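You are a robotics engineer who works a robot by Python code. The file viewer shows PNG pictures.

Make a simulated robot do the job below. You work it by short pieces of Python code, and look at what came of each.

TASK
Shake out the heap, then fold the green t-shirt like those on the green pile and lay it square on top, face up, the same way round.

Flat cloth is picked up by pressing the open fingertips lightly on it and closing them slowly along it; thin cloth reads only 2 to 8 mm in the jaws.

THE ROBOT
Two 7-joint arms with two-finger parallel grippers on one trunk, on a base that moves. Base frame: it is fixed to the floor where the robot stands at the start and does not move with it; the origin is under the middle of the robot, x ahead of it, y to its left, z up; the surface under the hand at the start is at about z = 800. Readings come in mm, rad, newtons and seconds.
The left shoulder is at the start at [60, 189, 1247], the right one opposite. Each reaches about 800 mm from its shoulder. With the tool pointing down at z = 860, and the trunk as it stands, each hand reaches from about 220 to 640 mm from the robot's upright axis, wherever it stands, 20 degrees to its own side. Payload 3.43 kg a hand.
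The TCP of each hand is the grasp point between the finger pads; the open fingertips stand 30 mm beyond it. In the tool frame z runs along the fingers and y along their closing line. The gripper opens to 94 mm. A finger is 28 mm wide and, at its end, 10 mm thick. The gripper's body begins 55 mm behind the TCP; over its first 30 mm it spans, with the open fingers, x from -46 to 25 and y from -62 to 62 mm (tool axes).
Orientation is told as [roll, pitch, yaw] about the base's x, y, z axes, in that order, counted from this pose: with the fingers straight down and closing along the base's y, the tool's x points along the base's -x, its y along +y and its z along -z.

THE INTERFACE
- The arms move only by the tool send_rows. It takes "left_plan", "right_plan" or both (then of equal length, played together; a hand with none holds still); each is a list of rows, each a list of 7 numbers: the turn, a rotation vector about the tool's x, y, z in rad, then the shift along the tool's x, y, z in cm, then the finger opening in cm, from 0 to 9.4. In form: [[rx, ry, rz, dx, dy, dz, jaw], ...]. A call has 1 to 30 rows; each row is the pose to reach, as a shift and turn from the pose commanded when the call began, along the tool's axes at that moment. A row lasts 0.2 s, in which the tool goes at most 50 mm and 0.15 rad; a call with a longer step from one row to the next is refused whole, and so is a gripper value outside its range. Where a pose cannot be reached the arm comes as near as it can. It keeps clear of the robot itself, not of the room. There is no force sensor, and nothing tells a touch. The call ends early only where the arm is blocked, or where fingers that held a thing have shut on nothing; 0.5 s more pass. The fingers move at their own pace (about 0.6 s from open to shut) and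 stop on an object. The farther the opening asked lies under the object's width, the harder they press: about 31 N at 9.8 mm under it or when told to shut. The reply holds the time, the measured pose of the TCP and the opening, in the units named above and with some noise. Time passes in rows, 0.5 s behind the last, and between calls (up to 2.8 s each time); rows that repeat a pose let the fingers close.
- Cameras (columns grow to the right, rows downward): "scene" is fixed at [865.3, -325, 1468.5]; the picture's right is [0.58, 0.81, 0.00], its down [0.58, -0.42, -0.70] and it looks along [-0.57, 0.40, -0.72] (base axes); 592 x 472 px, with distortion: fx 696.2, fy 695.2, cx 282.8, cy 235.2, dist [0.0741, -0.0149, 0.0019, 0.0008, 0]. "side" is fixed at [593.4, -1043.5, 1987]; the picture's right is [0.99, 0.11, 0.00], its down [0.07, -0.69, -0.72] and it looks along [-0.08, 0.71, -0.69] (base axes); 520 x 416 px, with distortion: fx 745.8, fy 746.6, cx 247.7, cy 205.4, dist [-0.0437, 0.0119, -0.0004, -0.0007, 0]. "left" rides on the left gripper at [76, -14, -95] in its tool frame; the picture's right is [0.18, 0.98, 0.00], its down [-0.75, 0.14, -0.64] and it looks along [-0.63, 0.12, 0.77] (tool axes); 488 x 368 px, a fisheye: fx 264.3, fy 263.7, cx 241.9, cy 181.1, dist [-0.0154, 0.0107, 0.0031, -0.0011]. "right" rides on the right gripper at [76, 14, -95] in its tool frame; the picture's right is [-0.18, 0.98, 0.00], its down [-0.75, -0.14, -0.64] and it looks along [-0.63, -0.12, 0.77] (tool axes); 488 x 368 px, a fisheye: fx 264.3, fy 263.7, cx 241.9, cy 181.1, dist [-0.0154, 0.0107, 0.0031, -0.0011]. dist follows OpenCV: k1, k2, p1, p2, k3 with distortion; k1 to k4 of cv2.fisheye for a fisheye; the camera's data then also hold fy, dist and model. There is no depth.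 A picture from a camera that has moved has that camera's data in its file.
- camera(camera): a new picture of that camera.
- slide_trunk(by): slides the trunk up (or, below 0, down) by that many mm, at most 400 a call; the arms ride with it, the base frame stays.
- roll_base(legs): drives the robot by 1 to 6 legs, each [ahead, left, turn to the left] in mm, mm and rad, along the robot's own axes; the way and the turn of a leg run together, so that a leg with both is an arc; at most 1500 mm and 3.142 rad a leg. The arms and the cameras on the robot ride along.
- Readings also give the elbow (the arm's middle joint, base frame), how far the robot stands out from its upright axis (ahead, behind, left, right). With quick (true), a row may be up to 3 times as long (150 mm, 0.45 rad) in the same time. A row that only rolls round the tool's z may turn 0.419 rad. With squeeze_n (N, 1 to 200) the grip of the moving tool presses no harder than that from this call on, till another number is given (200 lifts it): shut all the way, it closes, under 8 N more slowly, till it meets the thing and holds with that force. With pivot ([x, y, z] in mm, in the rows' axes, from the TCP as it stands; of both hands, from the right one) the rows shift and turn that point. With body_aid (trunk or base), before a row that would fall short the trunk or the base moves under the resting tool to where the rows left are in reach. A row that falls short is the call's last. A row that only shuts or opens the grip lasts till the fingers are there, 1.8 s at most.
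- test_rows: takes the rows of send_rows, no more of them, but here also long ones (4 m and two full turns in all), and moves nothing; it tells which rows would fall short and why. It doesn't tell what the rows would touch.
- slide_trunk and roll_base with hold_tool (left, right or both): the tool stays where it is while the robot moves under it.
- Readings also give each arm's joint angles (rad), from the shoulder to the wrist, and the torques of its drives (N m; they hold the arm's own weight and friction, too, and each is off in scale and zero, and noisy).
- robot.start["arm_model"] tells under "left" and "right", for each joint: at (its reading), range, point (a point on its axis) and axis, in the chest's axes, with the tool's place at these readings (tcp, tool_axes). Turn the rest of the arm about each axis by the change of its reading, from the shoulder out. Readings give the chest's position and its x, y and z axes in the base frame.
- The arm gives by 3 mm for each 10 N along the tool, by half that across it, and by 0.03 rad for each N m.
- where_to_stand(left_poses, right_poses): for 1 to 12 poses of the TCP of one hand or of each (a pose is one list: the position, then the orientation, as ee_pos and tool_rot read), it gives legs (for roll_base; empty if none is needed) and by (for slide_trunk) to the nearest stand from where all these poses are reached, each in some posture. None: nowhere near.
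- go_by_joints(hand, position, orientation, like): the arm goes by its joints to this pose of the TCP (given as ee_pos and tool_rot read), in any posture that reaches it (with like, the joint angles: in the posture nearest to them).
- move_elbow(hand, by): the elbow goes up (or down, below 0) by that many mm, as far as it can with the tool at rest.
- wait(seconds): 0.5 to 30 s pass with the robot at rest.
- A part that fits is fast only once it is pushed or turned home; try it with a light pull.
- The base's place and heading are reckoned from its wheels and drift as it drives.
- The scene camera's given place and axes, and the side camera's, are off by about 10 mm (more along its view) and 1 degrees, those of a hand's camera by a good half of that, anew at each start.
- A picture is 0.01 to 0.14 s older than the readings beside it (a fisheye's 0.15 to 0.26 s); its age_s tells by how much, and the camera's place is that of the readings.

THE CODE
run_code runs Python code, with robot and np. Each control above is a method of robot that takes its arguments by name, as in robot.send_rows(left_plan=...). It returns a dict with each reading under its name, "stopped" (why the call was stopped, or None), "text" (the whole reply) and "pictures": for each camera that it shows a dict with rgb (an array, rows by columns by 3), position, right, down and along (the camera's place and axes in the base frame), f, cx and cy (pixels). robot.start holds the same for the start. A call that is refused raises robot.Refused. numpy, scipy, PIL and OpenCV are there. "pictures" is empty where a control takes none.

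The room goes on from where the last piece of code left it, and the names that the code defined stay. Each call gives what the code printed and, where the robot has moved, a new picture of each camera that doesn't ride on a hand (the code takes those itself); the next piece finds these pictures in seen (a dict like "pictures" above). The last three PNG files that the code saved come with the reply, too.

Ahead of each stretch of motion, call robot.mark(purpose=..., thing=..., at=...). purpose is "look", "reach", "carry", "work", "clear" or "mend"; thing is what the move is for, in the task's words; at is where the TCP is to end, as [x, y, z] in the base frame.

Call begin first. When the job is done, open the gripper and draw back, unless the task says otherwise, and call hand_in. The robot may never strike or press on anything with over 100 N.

Request:
begin()

```text
The code runs in /workdir/runs/start0.
t: 0.0
left_ee_pos: [412.6, 145.2, 1091.5]
left_tool_rot: [0.002, -0.003, -0.009]
left_width: 94.0
left_joint angles: [-0.124, 0.309, 0.349, 1.89, -0.005, 0.588, 0.12]
left_joint torques: [-0.75, -15.27, -8.4, -2.61, 0.13, 0.03, 0.17]
left_elbow: [232.0, 167.0, 1502.1]
right_ee_pos: [313.7, -158.4, 1078.7]
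right_tool_rot: [0.002, 0.01, -0.002]
right_width: 94.0
right_joint angles: [-0.119, -0.045, 0.651, 2.107, 0.005, 0.436, 0.115]
right_joint torques: [0.39, -6.36, -6.96, -3.31, 0.08, -0.01, -0.04]
right_elbow: [171.0, -176.0, 1516.0]
trunk travel left (down, up): [-819.0, 171.0]
robot x, y, heading: [-0.1, 0.7, 0.003]
stands out: [460.0, 230.0, 260.0, 260.0]
chest position: [1.7, -0.1, 1246.5]
chest axes: [[1.0, 0.0, -0.0012], [0.0, 1.0, 0.0], [0.0012, 0.0, 1.0]]
at 0 s; pictures: scene, side
```

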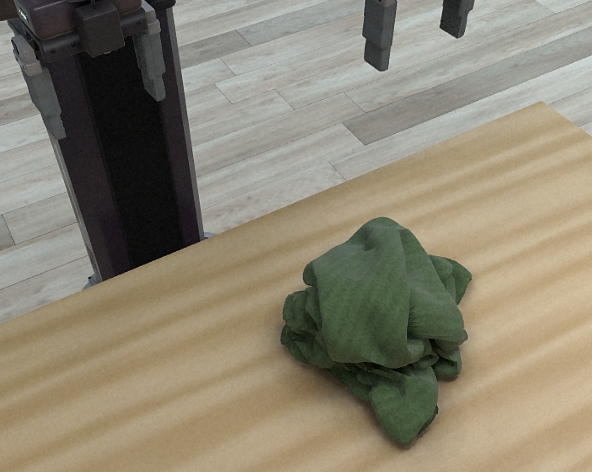

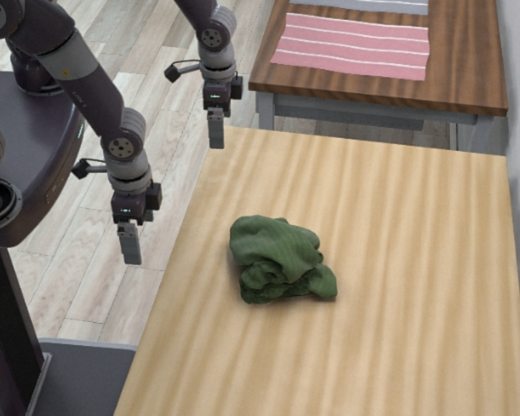

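```python
from PIL import Image
import cv2, json
print(robot.start.keys())
print(robot.start['arm_model'])
print(robot.start['text'] if 'text' in robot.start else '')
L=robot.camera(camera='left'); R=robot.camera(camera='right')
for n,r in (('left',L),('right',R)):
    p=r['pictures'][n]
    print({k:v for k,v in p.items() if k!='rgb'})
    Image.fromarray(p['rgb']).resize((976,736),Image.LANCZOS).save(f'{n}0.png')
print({k:v for k,v in robot.start['pictures']['side'].items() if k!='rgb'})
print({k:v for k,v in robot.start['pictures']['scene'].items() if k!='rgb'})
print([m for m in dir(robot) if not m.startswith('_')])
```

```text
dict_keys(['stopped', 'text', 't', 'left_ee_pos', 'left_tool_rot', 'left_width', 'left_joint angles', 'left_joint torques', 'left_elbow', 'right_ee_pos', 'right_tool_rot', 'right_width', 'right_joint angles', 'right_joint torques', 'right_elbow', 'trunk travel left (down, up)', 'robot x, y, heading', 'stands out', 'chest position', 'chest axes', 'pictures', 'arm_model'])
{'left': {'at': [-0.12479, 0.30962, 0.34941, 1.88967, -0.00489, 0.58887, 0.1199], 'range': [[-2.25147, 2.25147], [-0.31416, 2.70526], [-0.45379, 1.65806], [0.03491, 2.56563], [-2.86234, 2.86234], [-2.00713, 0.95993], [-3.00197, 3.00197]], 'point': [[58.7, 188.9, -99.5], [58.5, 188.9, 0.5], [106.3, 182.9, 151.7], [229.9, 167.4, 256.2], [306.5, 157.8, 203.9], [408.6, 145.0, 51.5], [409.0, 145.1, -18.5]], 'axis': [[-0.0012, 0.0, 1.0], [0.1244, 0.9922, 0.0001], [0.1244, 0.9922, 0.0001], [0.1244, 0.9922, 0.0001], [-0.5555, 0.0696, 0.8286], [0.1284, 0.9917, 0.0028], [-0.0056, -0.0021, 1.0]], 'slides': [False, False, False, False, False, False, False], 'tcp': [409.8, 145.4, -153.5], 'tool_axes': [[-0.9999, 0.009, -0.0056], [0.009, 1.0, 0.0022], [0.0056, 0.0021, -1.0]]}, 'right': {'at':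 [-0.11851, -0.04503, 0.65188, 2.10644, 0.00454, 0.43668, 0.11572], 'range': [[-2.25147, 2.25147], [-0.31416, 2.70526], [-0.45379, 1.65806], [0.03491, 2.56563], [-2.86234, 2.86234], [-2.00713, 0.95993], [-3.00197, 3.00197]], 'point': [[58.7, -188.8, -99.5], [58.5, -188.8, 0.5], [51.2, -189.6, 159.1], [169.3, -175.5, 269.9], [236.4, -167.5, 205.6], [312.5, -158.5, 38.4], [311.9, -158.5, -31.6]], 'axis': [[0.0012, 0.0, -1.0], [-0.1183, 0.993, -0.0002], [-0.1183, 0.993, -0.0002], [-0.1183, 0.993, -0.0002], [0.4135, 0.0491, -0.9092], [-0.1143, 0.9934, 0.0017], [-0.0074, 0.0008, -1.0]], 'slides': [False, False, False, False, False, False, False], 'tcp': [310.9, -158.3, -166.6], 'tool_axes': [[-1.0, 0.0011, 0.0074], [0.0011, 1.0, 0.0008], [-0.0074, 0.0008, -1.0]]}}
t: 0.0
left_ee_pos: [412.6, 145.2, 1091.5]
left_tool_rot: [0.002, -0.003, -0.009]
left_width: 94.0
left_joint angles: [-0.124, 0.309, 0.349, 1.89, -0.005, 0.588, 0.12]
left_joint torques: [-0.75, -15.27, -8.4, -2.61, 0.13, 0.03, 0.17]
left_elbow: [232.0, 167.0, 1502.1]
right_ee_pos: [313.7, -158.4, 1078.7]
right_tool_rot: [0.002, 0.01, -0.002]
right_width: 94.0
right_joint angles: [-0.119, -0.045, 0.651, 2.107, 0.005, 0.436, 0.115]
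right_joint torques: [0.39, -6.36, -6.96, -3.31, 0.08, -0.01, -0.04]
right_elbow: [171.0, -176.0, 1516.0]
trunk travel left (down, up): [-819.0, 171.0]
robot x, y, heading: [-0.1, 0.7, 0.003]
stands out: [460.0, 230.0, 260.0, 260.0]
chest position: [1.7, -0.1, 1246.5]
chest axes: [[1.0, 0.0, -0.0012], [0.0, 1.0, 0.0], [0.0012, 0.0, 1.0]]
{'position': array([ 335. ,  131.9, 1185.1]), 'right': array([-0.1753,  0.9845,  0.0015]), 'down': array([0.7533, 0.1332, 0.6439]), 'along': array([ 0.6338,  0.114 , -0.765 ]), 'f': 264.3, 'cx': 241.9, 'cy': 181.1, 'fy': 263.7, 'dist': array([-0.0154,  0.0107,  0.0031, -0.0011]), 'model': 'fisheye', 'age_s': 0.207}
{'position': array([ 238.7, -143.6, 1173.6]), 'right': array([ 0.1852,  0.9827, -0.0014]), 'down': array([ 0.7604, -0.1424,  0.6338]), 'along': array([ 0.6226, -0.1184, -0.7735]), 'f': 264.3, 'cx': 241.9, 'cy': 181.1, 'fy': 263.7, 'dist': array([-0.0154,  0.0107,  0.0031, -0.0011]), 'model': 'fisheye', 'age_s': 0.22}
{'position': array([  593.4, -1043.5,  1987. ]), 'right': array([0.9943, 0.1065, 0.    ]), 'down': array([ 0.074 , -0.6911, -0.719 ]), 'along': array([-0.0766,  0.7149, -0.695 ]), 'f': 745.8, 'cx': 247.7, 'cy': 205.4, 'fy': 746.6, 'dist': array([-0.0437,  0.0119, -0.0004, -0.0007,  0.    ]), 'model': 'radial', 'age_s': 0.031}
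{'position': array([ 865.3, -325. , 1468.5]), 'right': array([0.5815, 0.8135, 0.    ]), 'down': array([ 0.5844, -0.4177, -0.6957]), 'along': array([-0.566 ,  0.4046, -0.7183]), 'f': 696.2, 'cx': 282.8, 'cy': 235.2, 'fy': 695.2, 'dist': array([ 0.0741, -0.0149,  0.0019,  0.0008,  0.    ]), 'model': 'radial', 'age_s': 0.041}
['Refused', 'start']
at 0 s; pictures: left0.png, right0.png
```

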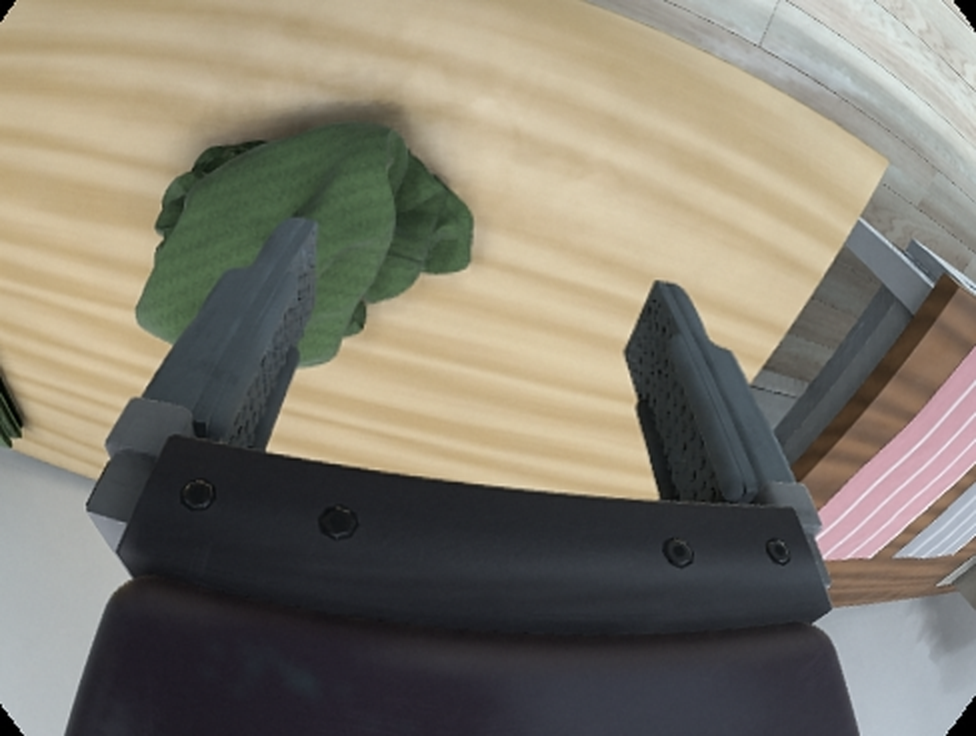

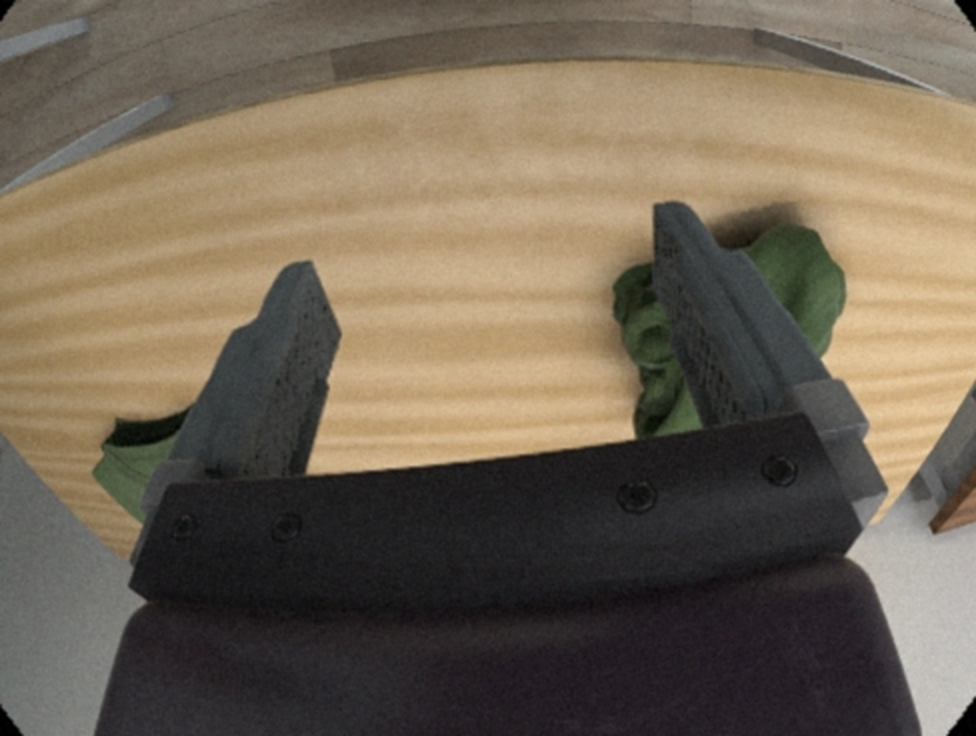

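```python
from scipy.spatial.transform import Rotation as Rot
def proj(p,P):
    P=np.asarray(P,float); sh=P.shape[:-1]; P=P.reshape(-1,3)
    M=np.array([p['right'],p['down'],p['along']],float)
    c=(P-np.asarray(p['position']))@M.T
    d=np.asarray(p['dist'],float)
    if p['model']=='fisheye':
        r=np.hypot(c[:,0],c[:,1]); th=np.arctan2(r,c[:,2])
        td=th*(1+d[0]*th**2+d[1]*th**4+d[2]*th**6+d[3]*th**8)
        x=c[:,0]/np.maximum(r,1e-9)*td; y=c[:,1]/np.maximum(r,1e-9)*td
        bad=th>1.45
    else:
        x=c[:,0]/c[:,2]; y=c[:,1]/c[:,2]; r2=x*x+y*y
        k=1+d[0]*r2+d[1]*r2**2+d[4]*r2**3
        x,y=x*k+2*d[2]*x*y+d[3]*(r2+2*x*x), y*k+d[2]*(r2+2*y*y)+2*d[3]*x*y
        bad=(c[:,2]<=0)|(r2>1.0)
    uv=np.stack([p['f']*x+p['cx'],p['fy']*y+p['cy']],-1); uv[bad]=-1000
    return uv.reshape(*sh,2)
def ray(p,uv):
    K=np.array([[p['f'],0,p['cx']],[0,p['fy'],p['cy']],[0,0,1.]])
    a=np.array(uv,float).reshape(-1,1,2)
    if p['model']=='fisheye':
        xd=(a[:,0,0]-p['cx'])/p['f']; yd=(a[:,0,1]-p['cy'])/p['fy']; td=np.hypot(xd,yd); th=td.copy(); d=p['dist']
        for _ in range(20): th=td/(1+d[0]*th**2+d[1]*th**4+d[2]*th**6+d[3]*th**8)
        c=np.stack([np.sin(th)*xd/np.maximum(td,1e-9),np.sin(th)*yd/np.maximum(td,1e-9),np.cos(th)],-1)
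    else:
        n=cv2.undistortPoints(a,K,np.asarray(p['dist'],float)).reshape(-1,2)
        c=np.c_[n,np.ones(len(n))]
    M=np.array([p['right'],p['down'],p['along']],float)
    v=c@M; return v/np.linalg.norm(v,axis=1,keepdims=True)
def onz(p,uv,z=800):
    v=ray(p,uv); o=np.asarray(p['position'],float)
    return np.squeeze(o+v*((z-o[2])/v[:,2:3]))
def tri(obs):
    A=np.zeros((3,3)); b=np.zeros(3); L=[]
    for p,uv in obs:
        v=ray(p,uv)[0]; o=np.asarray(p['position'],float); Q=np.eye(3)-np.outer(v,v); A+=Q; b+=Q@o; L.append((Q,o))
    X=np.linalg.solve(A,b); return X.round(1),[round(float(np.linalg.norm(Q@(X-o))),1) for Q,o in L]
def top(p,xr=(200,1100),yr=(-1000,600),z=800,s=1.5,grid=100):
    # picture: up = +x, left = +y
    xs=np.arange(xr[1],xr[0],-s); ys=np.arange(yr[1],yr[0],-s)
    X,Y=np.meshgrid(xs,ys,indexing='ij')
    uv=proj(p,np.stack([X,Y,np.full_like(X,z)],-1)).astype(np.float32)
    im=cv2.remap(p['rgb'],uv[...,0],uv[...,1],cv2.INTER_CUBIC)
    if grid:
        ov=im.copy()
        for x in range(int(np.ceil(xr[0]/grid)*grid),int(xr[1])+1,grid):
            r=int((xr[1]-x)/s); cv2.line(ov,(0,r),(im.shape[1],r),(255,255,255),1)
        for y in range(int(np.ceil(yr[0]/grid)*grid),int(yr[1])+1,grid):
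            c=int((yr[1]-y)/s); cv2.line(ov,(c,0),(c,im.shape[0]),(255,255,255),1)
        im=cv2.addWeighted(ov,0.3,im,0.7,0)
        for x in range(int(np.ceil(xr[0]/grid)*grid),int(xr[1])+1,grid):
            r=int((xr[1]-x)/s); cv2.putText(im,str(x),(2,r-2),0,0.4,(255,0,0),1)
        for y in range(int(np.ceil(yr[0]/grid)*grid),int(yr[1])+1,grid):
            c=int((yr[1]-y)/s); cv2.putText(im,str(y),(c+2,12),0,0.4,(0,0,255),1)
    return im
def save(im,n,k=1):
    if k!=1: im=cv2.resize(im,None,fx=k,fy=k,interpolation=cv2.INTER_CUBIC)
    Image.fromarray(im).save(n+'.png')
S0=robot.start['pictures']; pl0=L['pictures']['left']; pr0=R['pictures']['right']
save(top(S0['side']),'t_side'); save(top(pr0,yr=(-1200,600)),'t_right'); save(top(pl0,yr=(-1200,600)),'t_left')
print('corner',tri([(S0['side'],(226,126)),(S0['scene'],(541,101)),(pl0,(444,81))]))
print('side far corner',onz(S0['side'],(505,156)))
print('heap top',tri([(S0['scene'],(382,218)),(S0['side'],(247,216))]))
```

```text
corner (array([365.2, 498.3, 811.6]), [31.7, 32.7, 8.1])
side far corner [1076.8038365   419.76537124  800.        ]
heap top (array([465.7,  92.4, 881.5]), [22.6, 22.6])
at 0 s; pictures: t_side.png, t_right.png, t_left.png
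```

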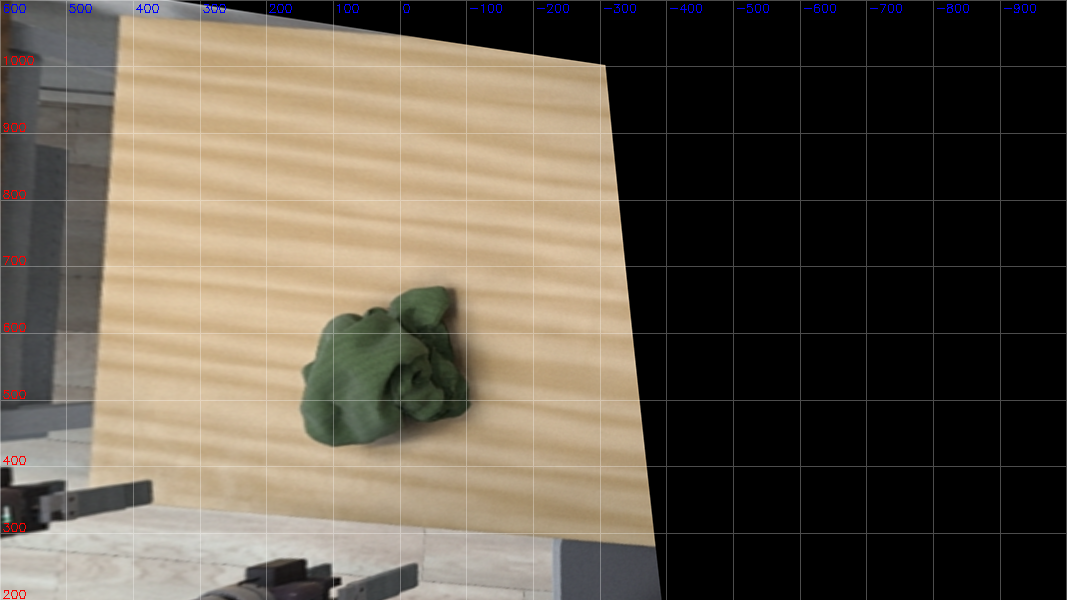

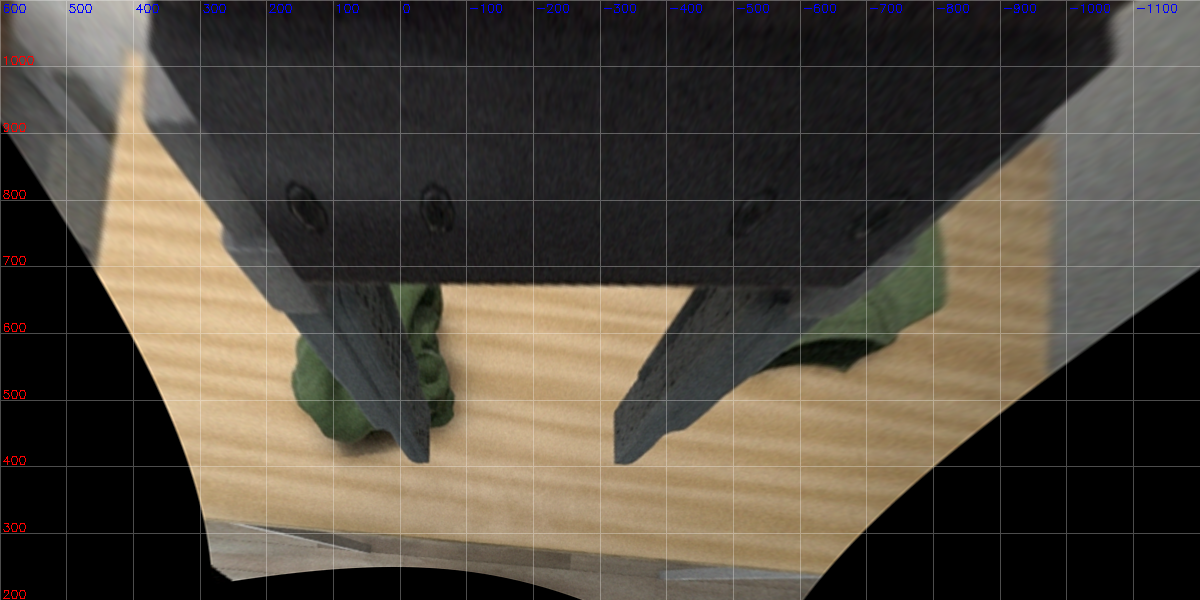

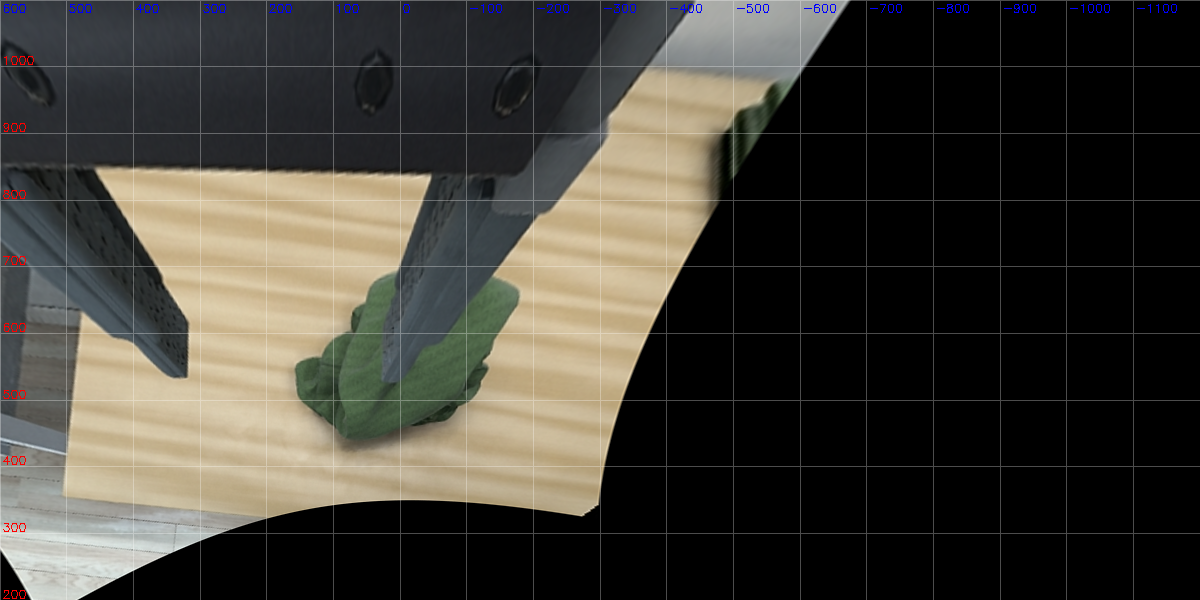

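```python
from scipy.spatial.transform import Slerp
RREF=np.diag([-1.,1,-1])
def RM(rpy): return Rot.from_euler('xyz',rpy).as_matrix()@RREF
def RPY(R): return Rot.from_matrix(R@RREF.T).as_euler('xyz')
def tool(zdir,ydir):
    z=np.array(zdir,float); z/=np.linalg.norm(z); y=np.array(ydir,float); y-=z*(y@z); y/=np.linalg.norm(y)
    return np.stack([np.cross(y,z),y,z],1)
ST={'last':robot.start}
CMD={h:(np.array(robot.start[h+'_ee_pos'],float),RM(robot.start[h+'_tool_rot'])) for h in('left','right')}
JAW={'left':9.4,'right':9.4}
def upd(r,want=None):
    ST['last']=r
    for h in('left','right'):
        p=np.array(r[h+'_ee_pos'],float); R=RM(r[h+'_tool_rot'])
        w=(want or {}).get(h, CMD[h])
        if r.get('stopped') is None and np.linalg.norm(w[0]-p)<7 and Rot.from_matrix(w[1].T@R).magnitude()<0.05: CMD[h]=w
        else: CMD[h]=(p,R)
def brief(r=None):
    r=r or ST['last']
    print('t',r['t'],'stopped',r['stopped'])
    for h in('left','right'): print(' ',h,r[h+'_ee_pos'],r[h+'_tool_rot'],'w',r[h+'_width'],'q',r[h+'_joint angles'])
    print('  base',r['robot x, y, heading'],'chest',r['chest position'])
def asR(o,prev):
    if o is None: return prev
    o=np.asarray(o,float); return RM(o) if o.shape==(3,) else o
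def seg(a,b,n,ease=False):
    (p0,R0,j0),(p1,R1,j1)=a,b; rv=Rot.from_matrix(R0.T@R1).as_rotvec(); out=[]
    for i in range(1,n+1):
        s=i/n
        if ease: s=0.5*s+0.5*(3*s*s-2*s**3)
        out.append((p0+(p1-p0)*s,R0@Rot.from_rotvec(rv*s).as_matrix(),j0+(j1-j0)*s))
    return out
def plan(ways,v=40,w=0.12):
    # ways: list of dict(left=(p,R,jaw),right=(p,R,jaw),v=,n=); None keeps the value
    hs=[h for h in('left','right') if any(h in x for x in ways)]
    cur={h:(CMD[h][0],CMD[h][1],JAW[h]) for h in hs}; tr={h:[] for h in hs}
    for x in ways:
        nx={}; n=x.get('n',1)
        for h in hs:
            t=x.get(h,(None,None,None)); c=cur[h]
            nx[h]=(c[0] if t[0] is None else np.array(t[0],float),asR(t[1],c[1]),c[2] if t[2] is None else t[2])
            n=max(n,int(np.ceil(np.linalg.norm(nx[h][0]-c[0])/x.get('v',v))),int(np.ceil(Rot.from_matrix(c[1].T@nx[h][1]).magnitude()/x.get('w',w))))
        for h in hs: tr[h]+=seg(cur[h],nx[h],n)
        cur=nx
    return tr
def rows(h,tr):
    p0,R0=CMD[h]
    return [[*map(float,Rot.from_matrix(R0.T@R).as_rotvec()),*map(float,R0.T@(p-p0)/10),float(np.clip(j,0,9.4))] for p,R,j in tr]
def run(tr,**kw):
    n=len(next(iter(tr.values()))); k=int(np.ceil(n/30)); m=int(np.ceil(n/k))
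    for i in range(0,n,m):
        a={h+'_plan':rows(h,t[i:i+m]) for h,t in tr.items()}
        r=robot.send_rows(**a,**kw)
        want={h:t[i:i+m][-1][:2] for h,t in tr.items()}
        for h,t in tr.items(): JAW[h]=t[i:i+m][-1][2]
        upd(r,want)
        if r['stopped'] or any(np.linalg.norm(want[h][0]-np.array(r[h+'_ee_pos']))>12 for h in tr):
            print('!!',r['text'][:600]); return r
    return r
def test(tr):
    n=len(next(iter(tr.values()))); idx=np.unique(np.linspace(0,n-1,min(n,30)).round().astype(int))
    r=robot.test_rows(**{h+'_plan':rows(h,[t[i] for i in idx]) for h,t in tr.items()})
    print(n,'rows:',r['text'][:900]); return r
def cam(n): return robot.camera(camera=n)['pictures'][n]
def campose(h,p,R):
    s=1 if h=='right' else -1
    return dict(position=np.array(p)+R@[76,14*s,-95],right=R@[-0.18*s,0.98,0],down=R@[-0.75,-0.14*s,-0.64],along=R@[-0.63,-0.12*s,0.77],f=264.3,fy=263.7,cx=241.9,cy=181.1,dist=np.array([-0.0154,0.0107,0.0031,-0.0011]),model='fisheye')
pile=np.array([[560,-500,860],[560,-800,860],[900,-500,860],[900,-800,860.]])
for P,o in (((560,-540,1200),(0,-0.55,-0.6)),((620,-580,1220),(0,-0.6,-0.5))):
    print(proj(campose('right',P,RM(o)),pile).round())
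    test(plan([dict(right=(P,o,None))]))
```

```text
[[239. -84.]
 [120.  46.]
 [355.  46.]
 [246. 106.]]
12 rows: every row is in reach
[[ 234. -146.]
 [  90.   -4.]
 [ 345.   12.]
 [ 223.   73.]]
14 rows: every row is in reach
at 0 s; pictures: scene, side
```

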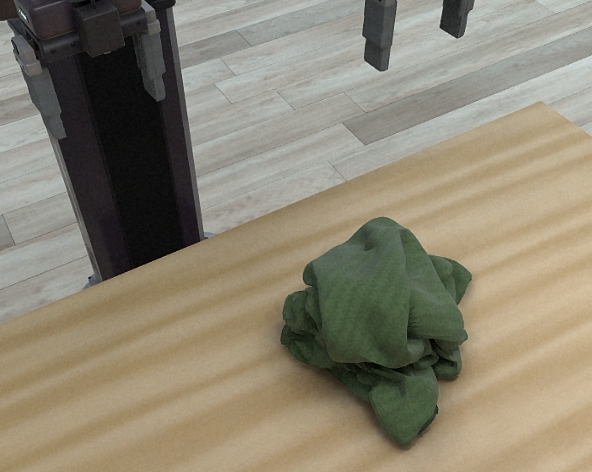

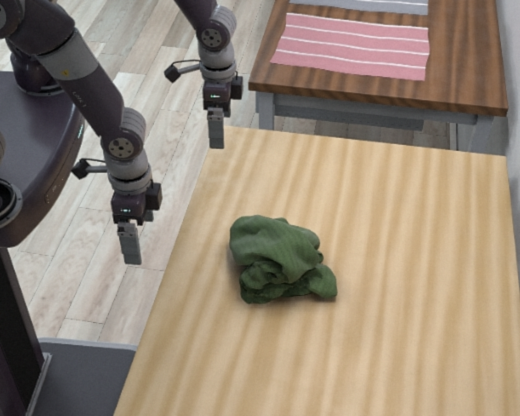

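```python
P,o=(500,-420,1130),(0,-0.35,-0.7)
print(proj(campose('right',P,RM(o)),pile).round())
robot.mark(purpose='look',thing='green pile',at=list(P))
r=run(plan([dict(right=(P,o,None))])); brief()
pp1=cam('right'); save(pp1['rgb'],'p1',2); save(top(pp1,xr=(400,1050),yr=(-1050,-300),z=860,s=0.8),'p1t')
```

```text
[[226.  53.]
 [142. 155.]
 [349. 141.]
 [258. 195.]]
t 3.0 stopped None
  left [412.0, 144.3, 1091.8] [0.004, -0.002, -0.009] w 94.0 q [-0.126, 0.307, 0.349, 1.892, -0.005, 0.59, 0.12]
  right [498.9, -420.0, 1131.3] [0.0, -0.349, -0.7] w 94.0 q [0.45, 0.375, 0.454, 1.456, -0.169, 0.522, 0.38]
  base [-0.1, 0.7, 0.003] chest [2.0, -0.7, 1246.5]
at 3 s; pictures: scene, side, p1.png, p1t.png
```

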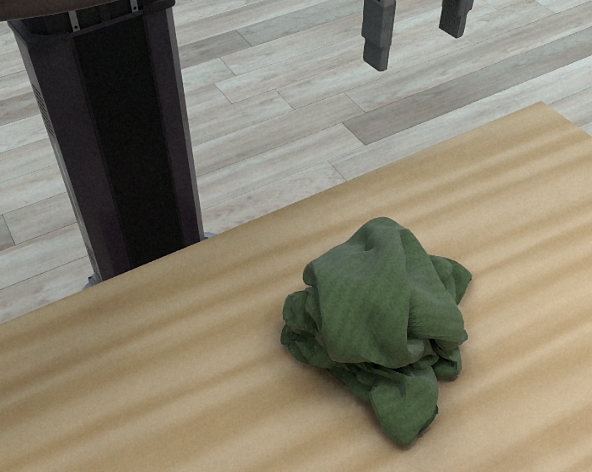

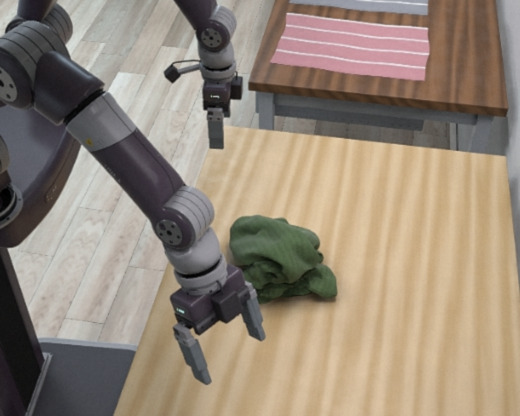

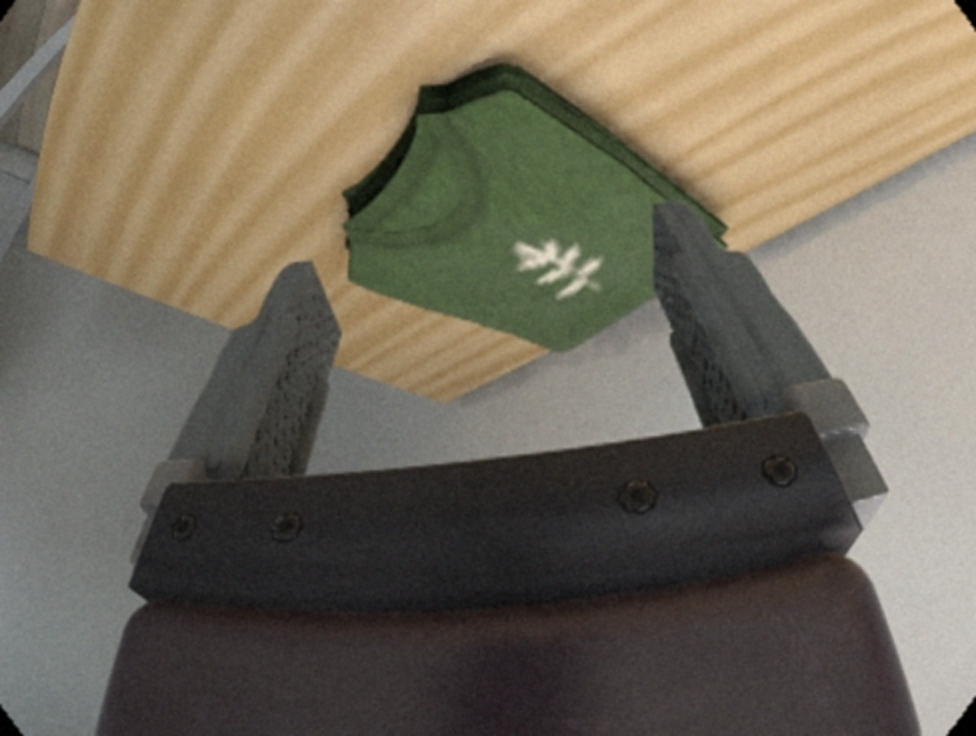

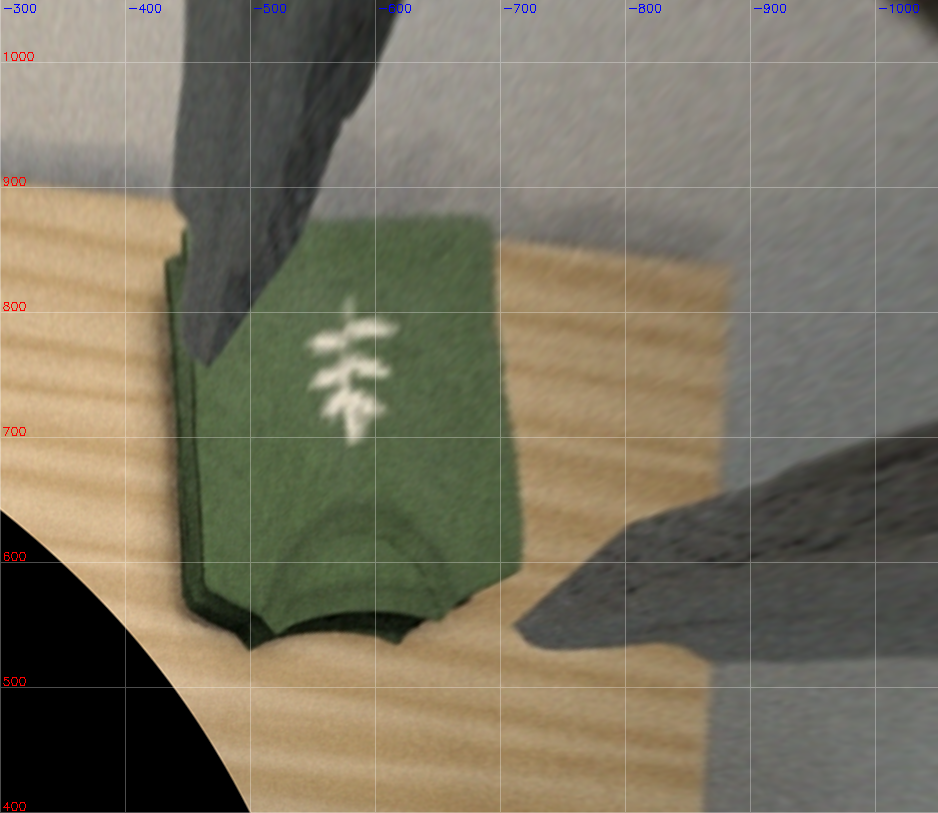

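```python
def camavg(n,k=6):
    ps=[cam(n) for _ in range(k)]; p=dict(ps[-1]); p['rgb']=np.mean([q['rgb'].astype(float) for q in ps],0).round().astype(np.uint8)
    for key in('position','right','down','along'): p[key]=np.mean([q[key] for q in ps],0)
    return p
def zoom(p,box,k,name,gam=0.7,step=20):
    x0,y0,x1,y1=box; im=(255*(p['rgb'][y0:y1,x0:x1]/255.)**gam).astype(np.uint8)
    im=cv2.resize(im,None,fx=k,fy=k,interpolation=cv2.INTER_CUBIC)
    for x in range(int(np.ceil(x0/step)*step),x1,step):
        c=int((x-x0+.5)*k); cv2.line(im,(c,0),(c,8),(255,0,0),1); cv2.putText(im,str(x),(c-10,20),0,0.4,(255,0,0),1)
    for y in range(int(np.ceil(y0/step)*step),y1,step):
        c=int((y-y0+.5)*k); cv2.line(im,(0,c),(8,c),(255,0,0),1); cv2.putText(im,str(y),(10,c+4),0,0.4,(255,0,0),1)
    if name: save(im,name)
    return im
pp1=camavg('right',8)
zoom(pp1,(160,20,380,190),5,'z1',0.6)
zoom(pr0,(30,185,120,275),8,'z2',0.6,10)
print(ST['last']['t'],robot.camera(camera='left')['t'])
```

```text
Traceback (most recent call last):
  File "code5", line 18, in <module>
    print(ST['last']['t'],robot.camera(camera='left')['t'])
                          ~~~~~~~~~~~~~~~~~~~~~~~~~~~^^^^^
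KeyError: 't'
at 3 s; pictures: z1.png, z2.png
```

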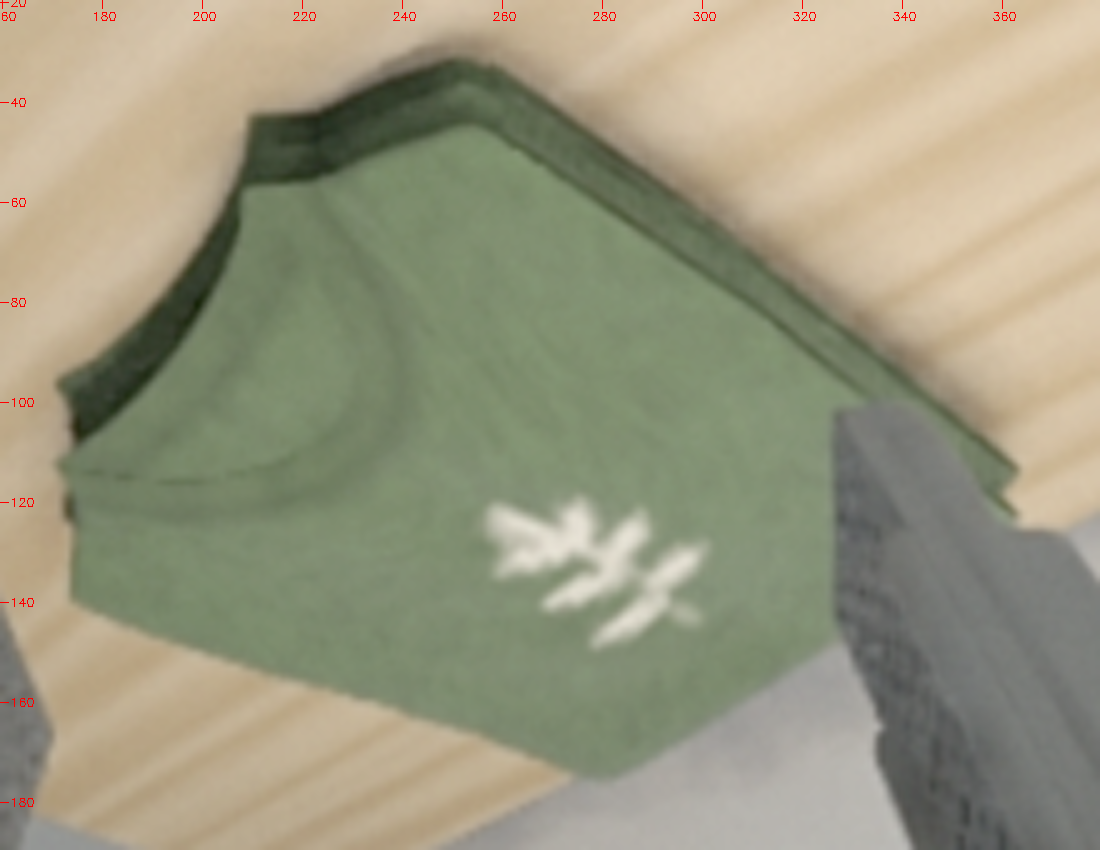

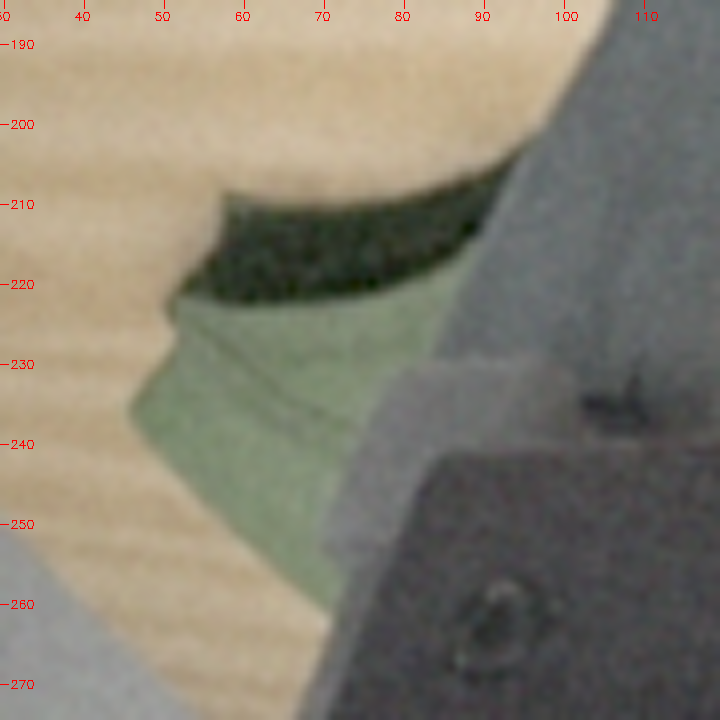

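```python
print('neck top',tri([(pp1,(170.5,112.5)),(pr0,(52,221.5))]))
print('neck bottom',tri([(pp1,(170.5,96)),(pr0,(57.5,208.5))]))
print('shoulder top',tri([(pp1,(173.5,140)),(pr0,(45.5,236))]))
print('table corner far',onz(pp1,(224,201)),'near',onz(pp1,(14.5,124)))
for z in (830,840,850):
    print(z,onz(pp1,[(170.5,112.5),(208,56.5),(173.5,140),(254,44.5),(281,175),(363,122.5)],z).round())
print(onz(pp1,[(170.5,96),(209.5,43),(252,31),(363,113)],803).round())
save(top(pp1,xr=(450,1000),yr=(-850,-350),z=835,s=0.6,grid=50),'p1t')
zoom(pl0,(0,165,40,240),10,'z2',0.5,10)
```

```text
neck top (array([ 566. , -692.2,  820.6]), [3.2, 3.2])
neck bottom (array([ 555.9, -684. ,  784.9]), [3.9, 3.9])
shoulder top (array([ 606.4, -752. ,  832. ]), [3.2, 3.2])
table corner far [ 913.46975364 -975.72319851  800.        ] near [ 229.38704075 -942.27979532  800.        ]
830 [[ 564. -681.  830.]
 [ 552. -536.  830.]
 [ 609. -751.  830.]
 [ 595. -475.  830.]
 [ 911. -719.  830.]
 [ 904. -455.  830.]]
840 [[ 561. -671.  840.]
 [ 548. -531.  840.]
 [ 604. -740.  840.]
 [ 590. -472.  840.]
 [ 898. -708.  840.]
 [ 891. -452.  840.]]
850 [[ 557. -662.  850.]
 [ 545. -525.  850.]
 [ 599. -729.  850.]
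 [ 586. -468.  850.]
 [ 885. -698.  850.]
 [ 878. -449.  850.]]
[[ 553. -666.  803.]
 [ 547. -527.  803.]
 [ 587. -468.  803.]
 [ 909. -447.  803.]]
at 3 s; pictures: p1t.png, z2.png
```

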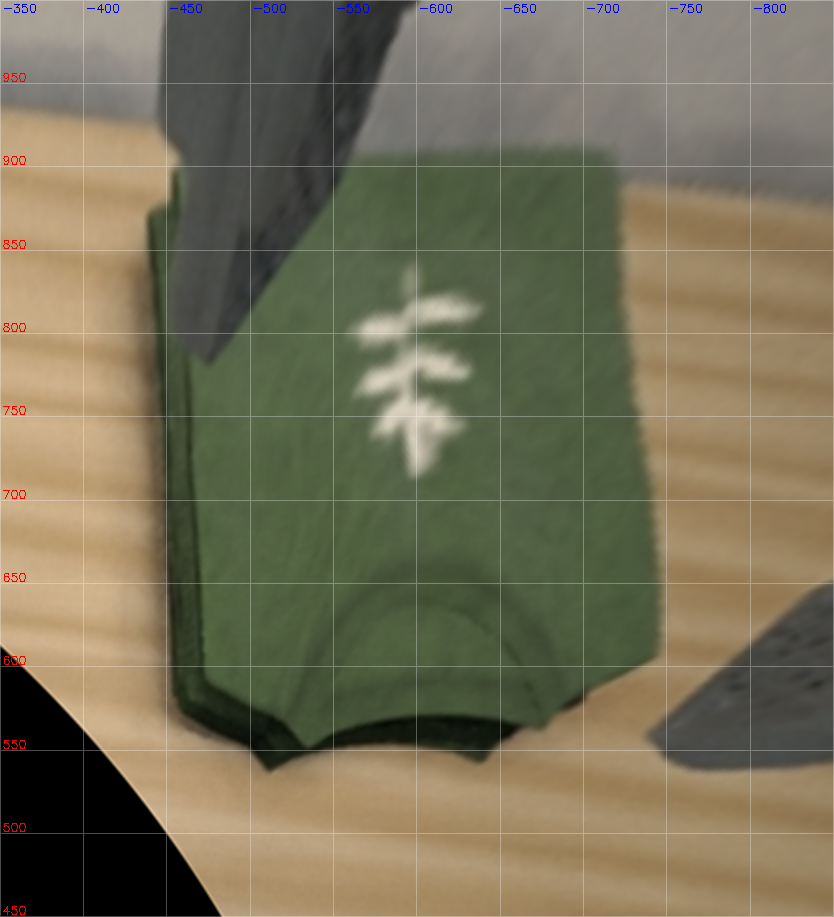

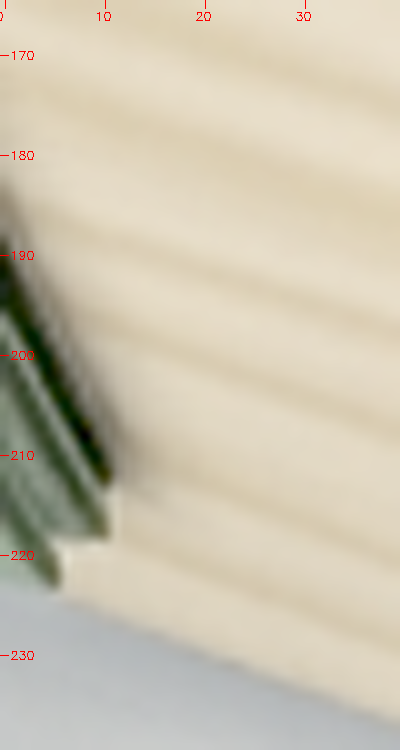

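```python
sc=camavg('scene',6); sd=camavg('side',6); pl=camavg('left',6)
zoom(sc,(265,200,490,460),4,'z1',0.6)
zoom(sd,(210,200,350,320),7,'z2',0.6)
zoom(pl,(55,45,255,200),5,'z3',0.6)
```

```text
at 3 s; pictures: z1.png, z2.png, z3.png
```

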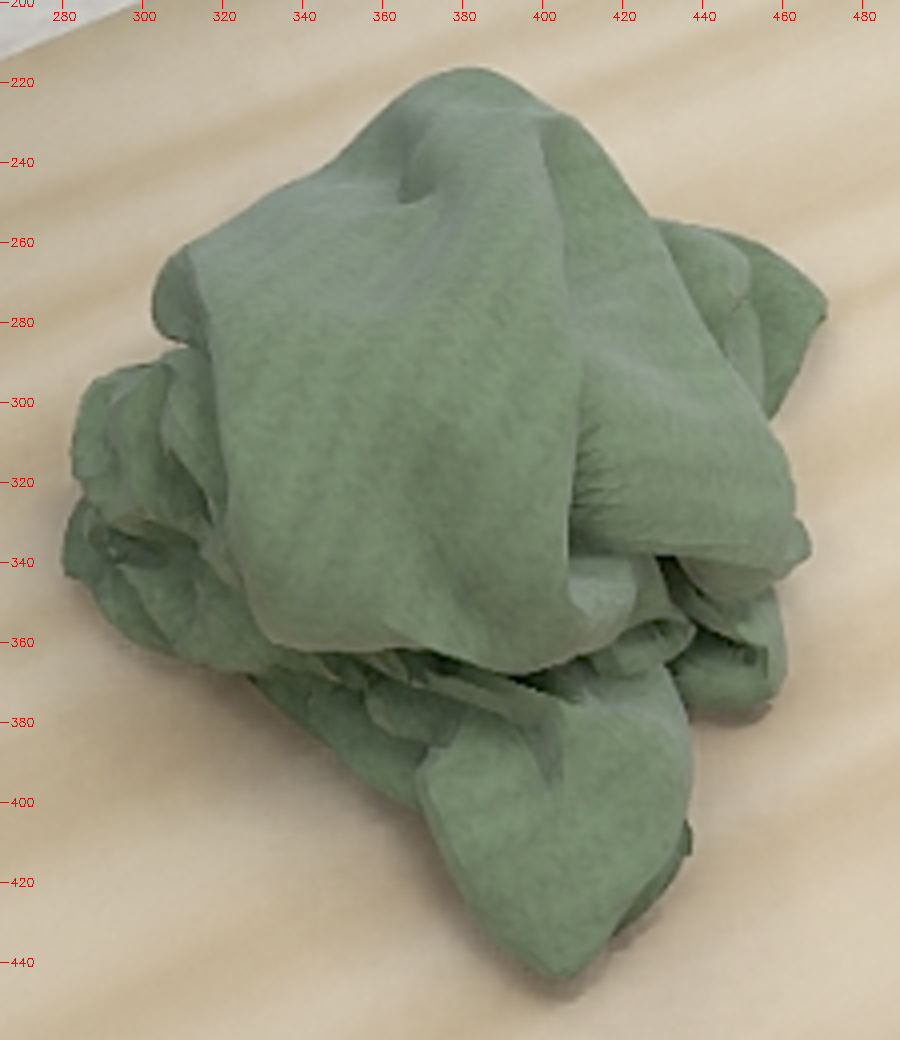

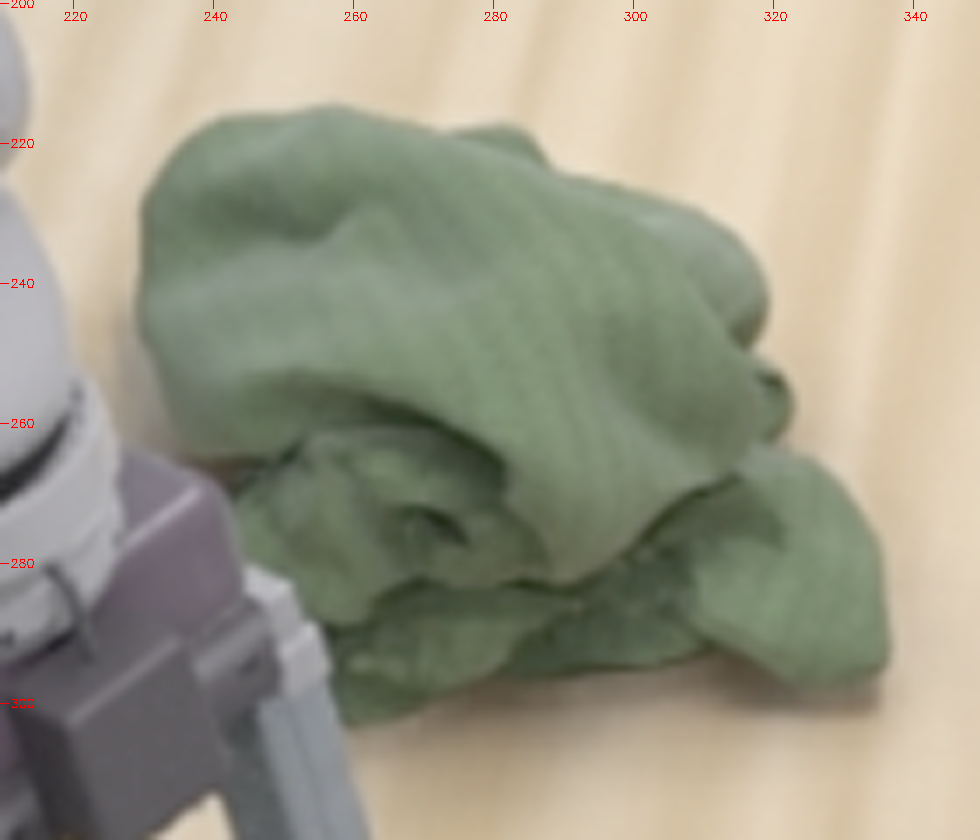

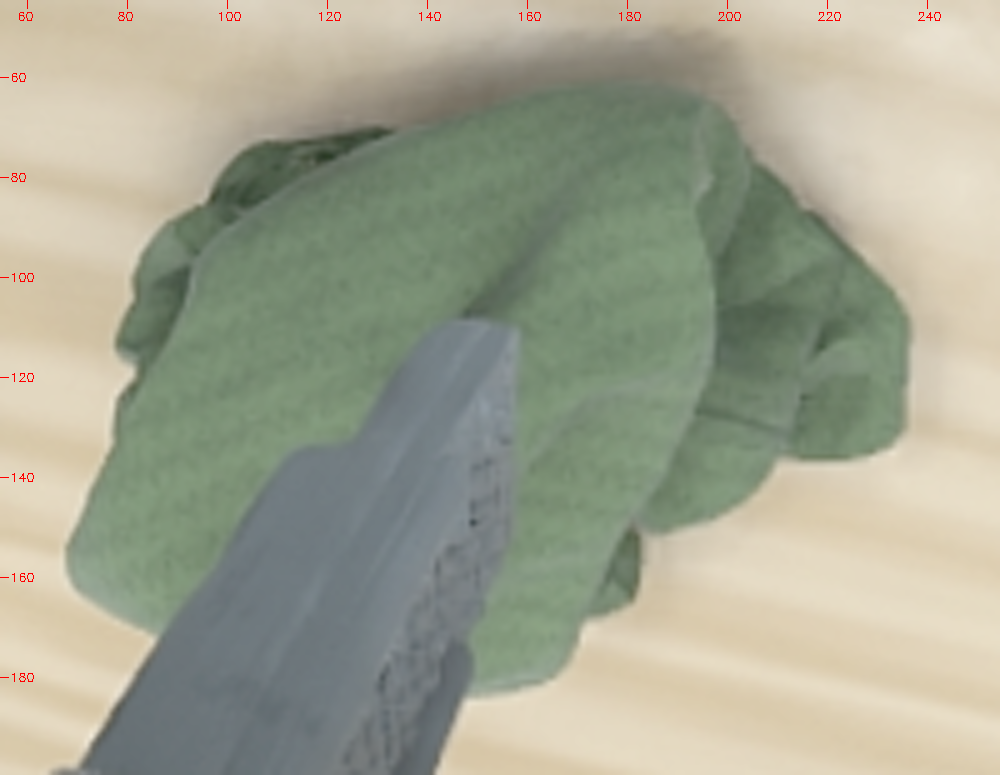

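```python
def tips(r,h):
    p=np.array(r[h+'_ee_pos']); R=RM(r[h+'_tool_rot']); w=r[h+'_width']/2
    return np.array([[p+R@[x,s*y,30] for x,y in((-14,w),(14,w),(14,w+10),(-14,w+10))] for s in(-1,1)])
def ovl(p,box,k,polys,gam=0.7,step=10):
    im=zoom(p,box,k,None,gam,step)
    for q in polys:
        uv=(proj(p,q)-box[:2]+.5)*k
        cv2.polylines(im,[uv.round().astype(np.int32)],True,(255,0,0),1)
    return im
a=ovl(S0['scene'],(345,0,485,90),6,tips(robot.start,'left'))
b=ovl(S0['scene'],(30,60,170,150),6,tips(robot.start,'right'))
save(np.vstack([a,b]),'z1')
a=ovl(S0['side'],(190,105,250,165),8,tips(robot.start,'left'))
b=ovl(S0['side'],(105,220,165,280),8,tips(robot.start,'right'))
c=ovl(sd,(170,290,290,400),8,tips(ST['last'],'right'))
save(np.vstack([np.hstack([a,b]),c]),'z2')
a=ovl(pl,(110,90,380,200),4,tips(ST['last'],'left')); b=ovl(pp1,(110,90,380,200),4,tips(ST['last'],'right'))
save(np.vstack([a,b]),'z3')
```

```text
at 3 s; pictures: z1.png, z2.png, z3.png
```

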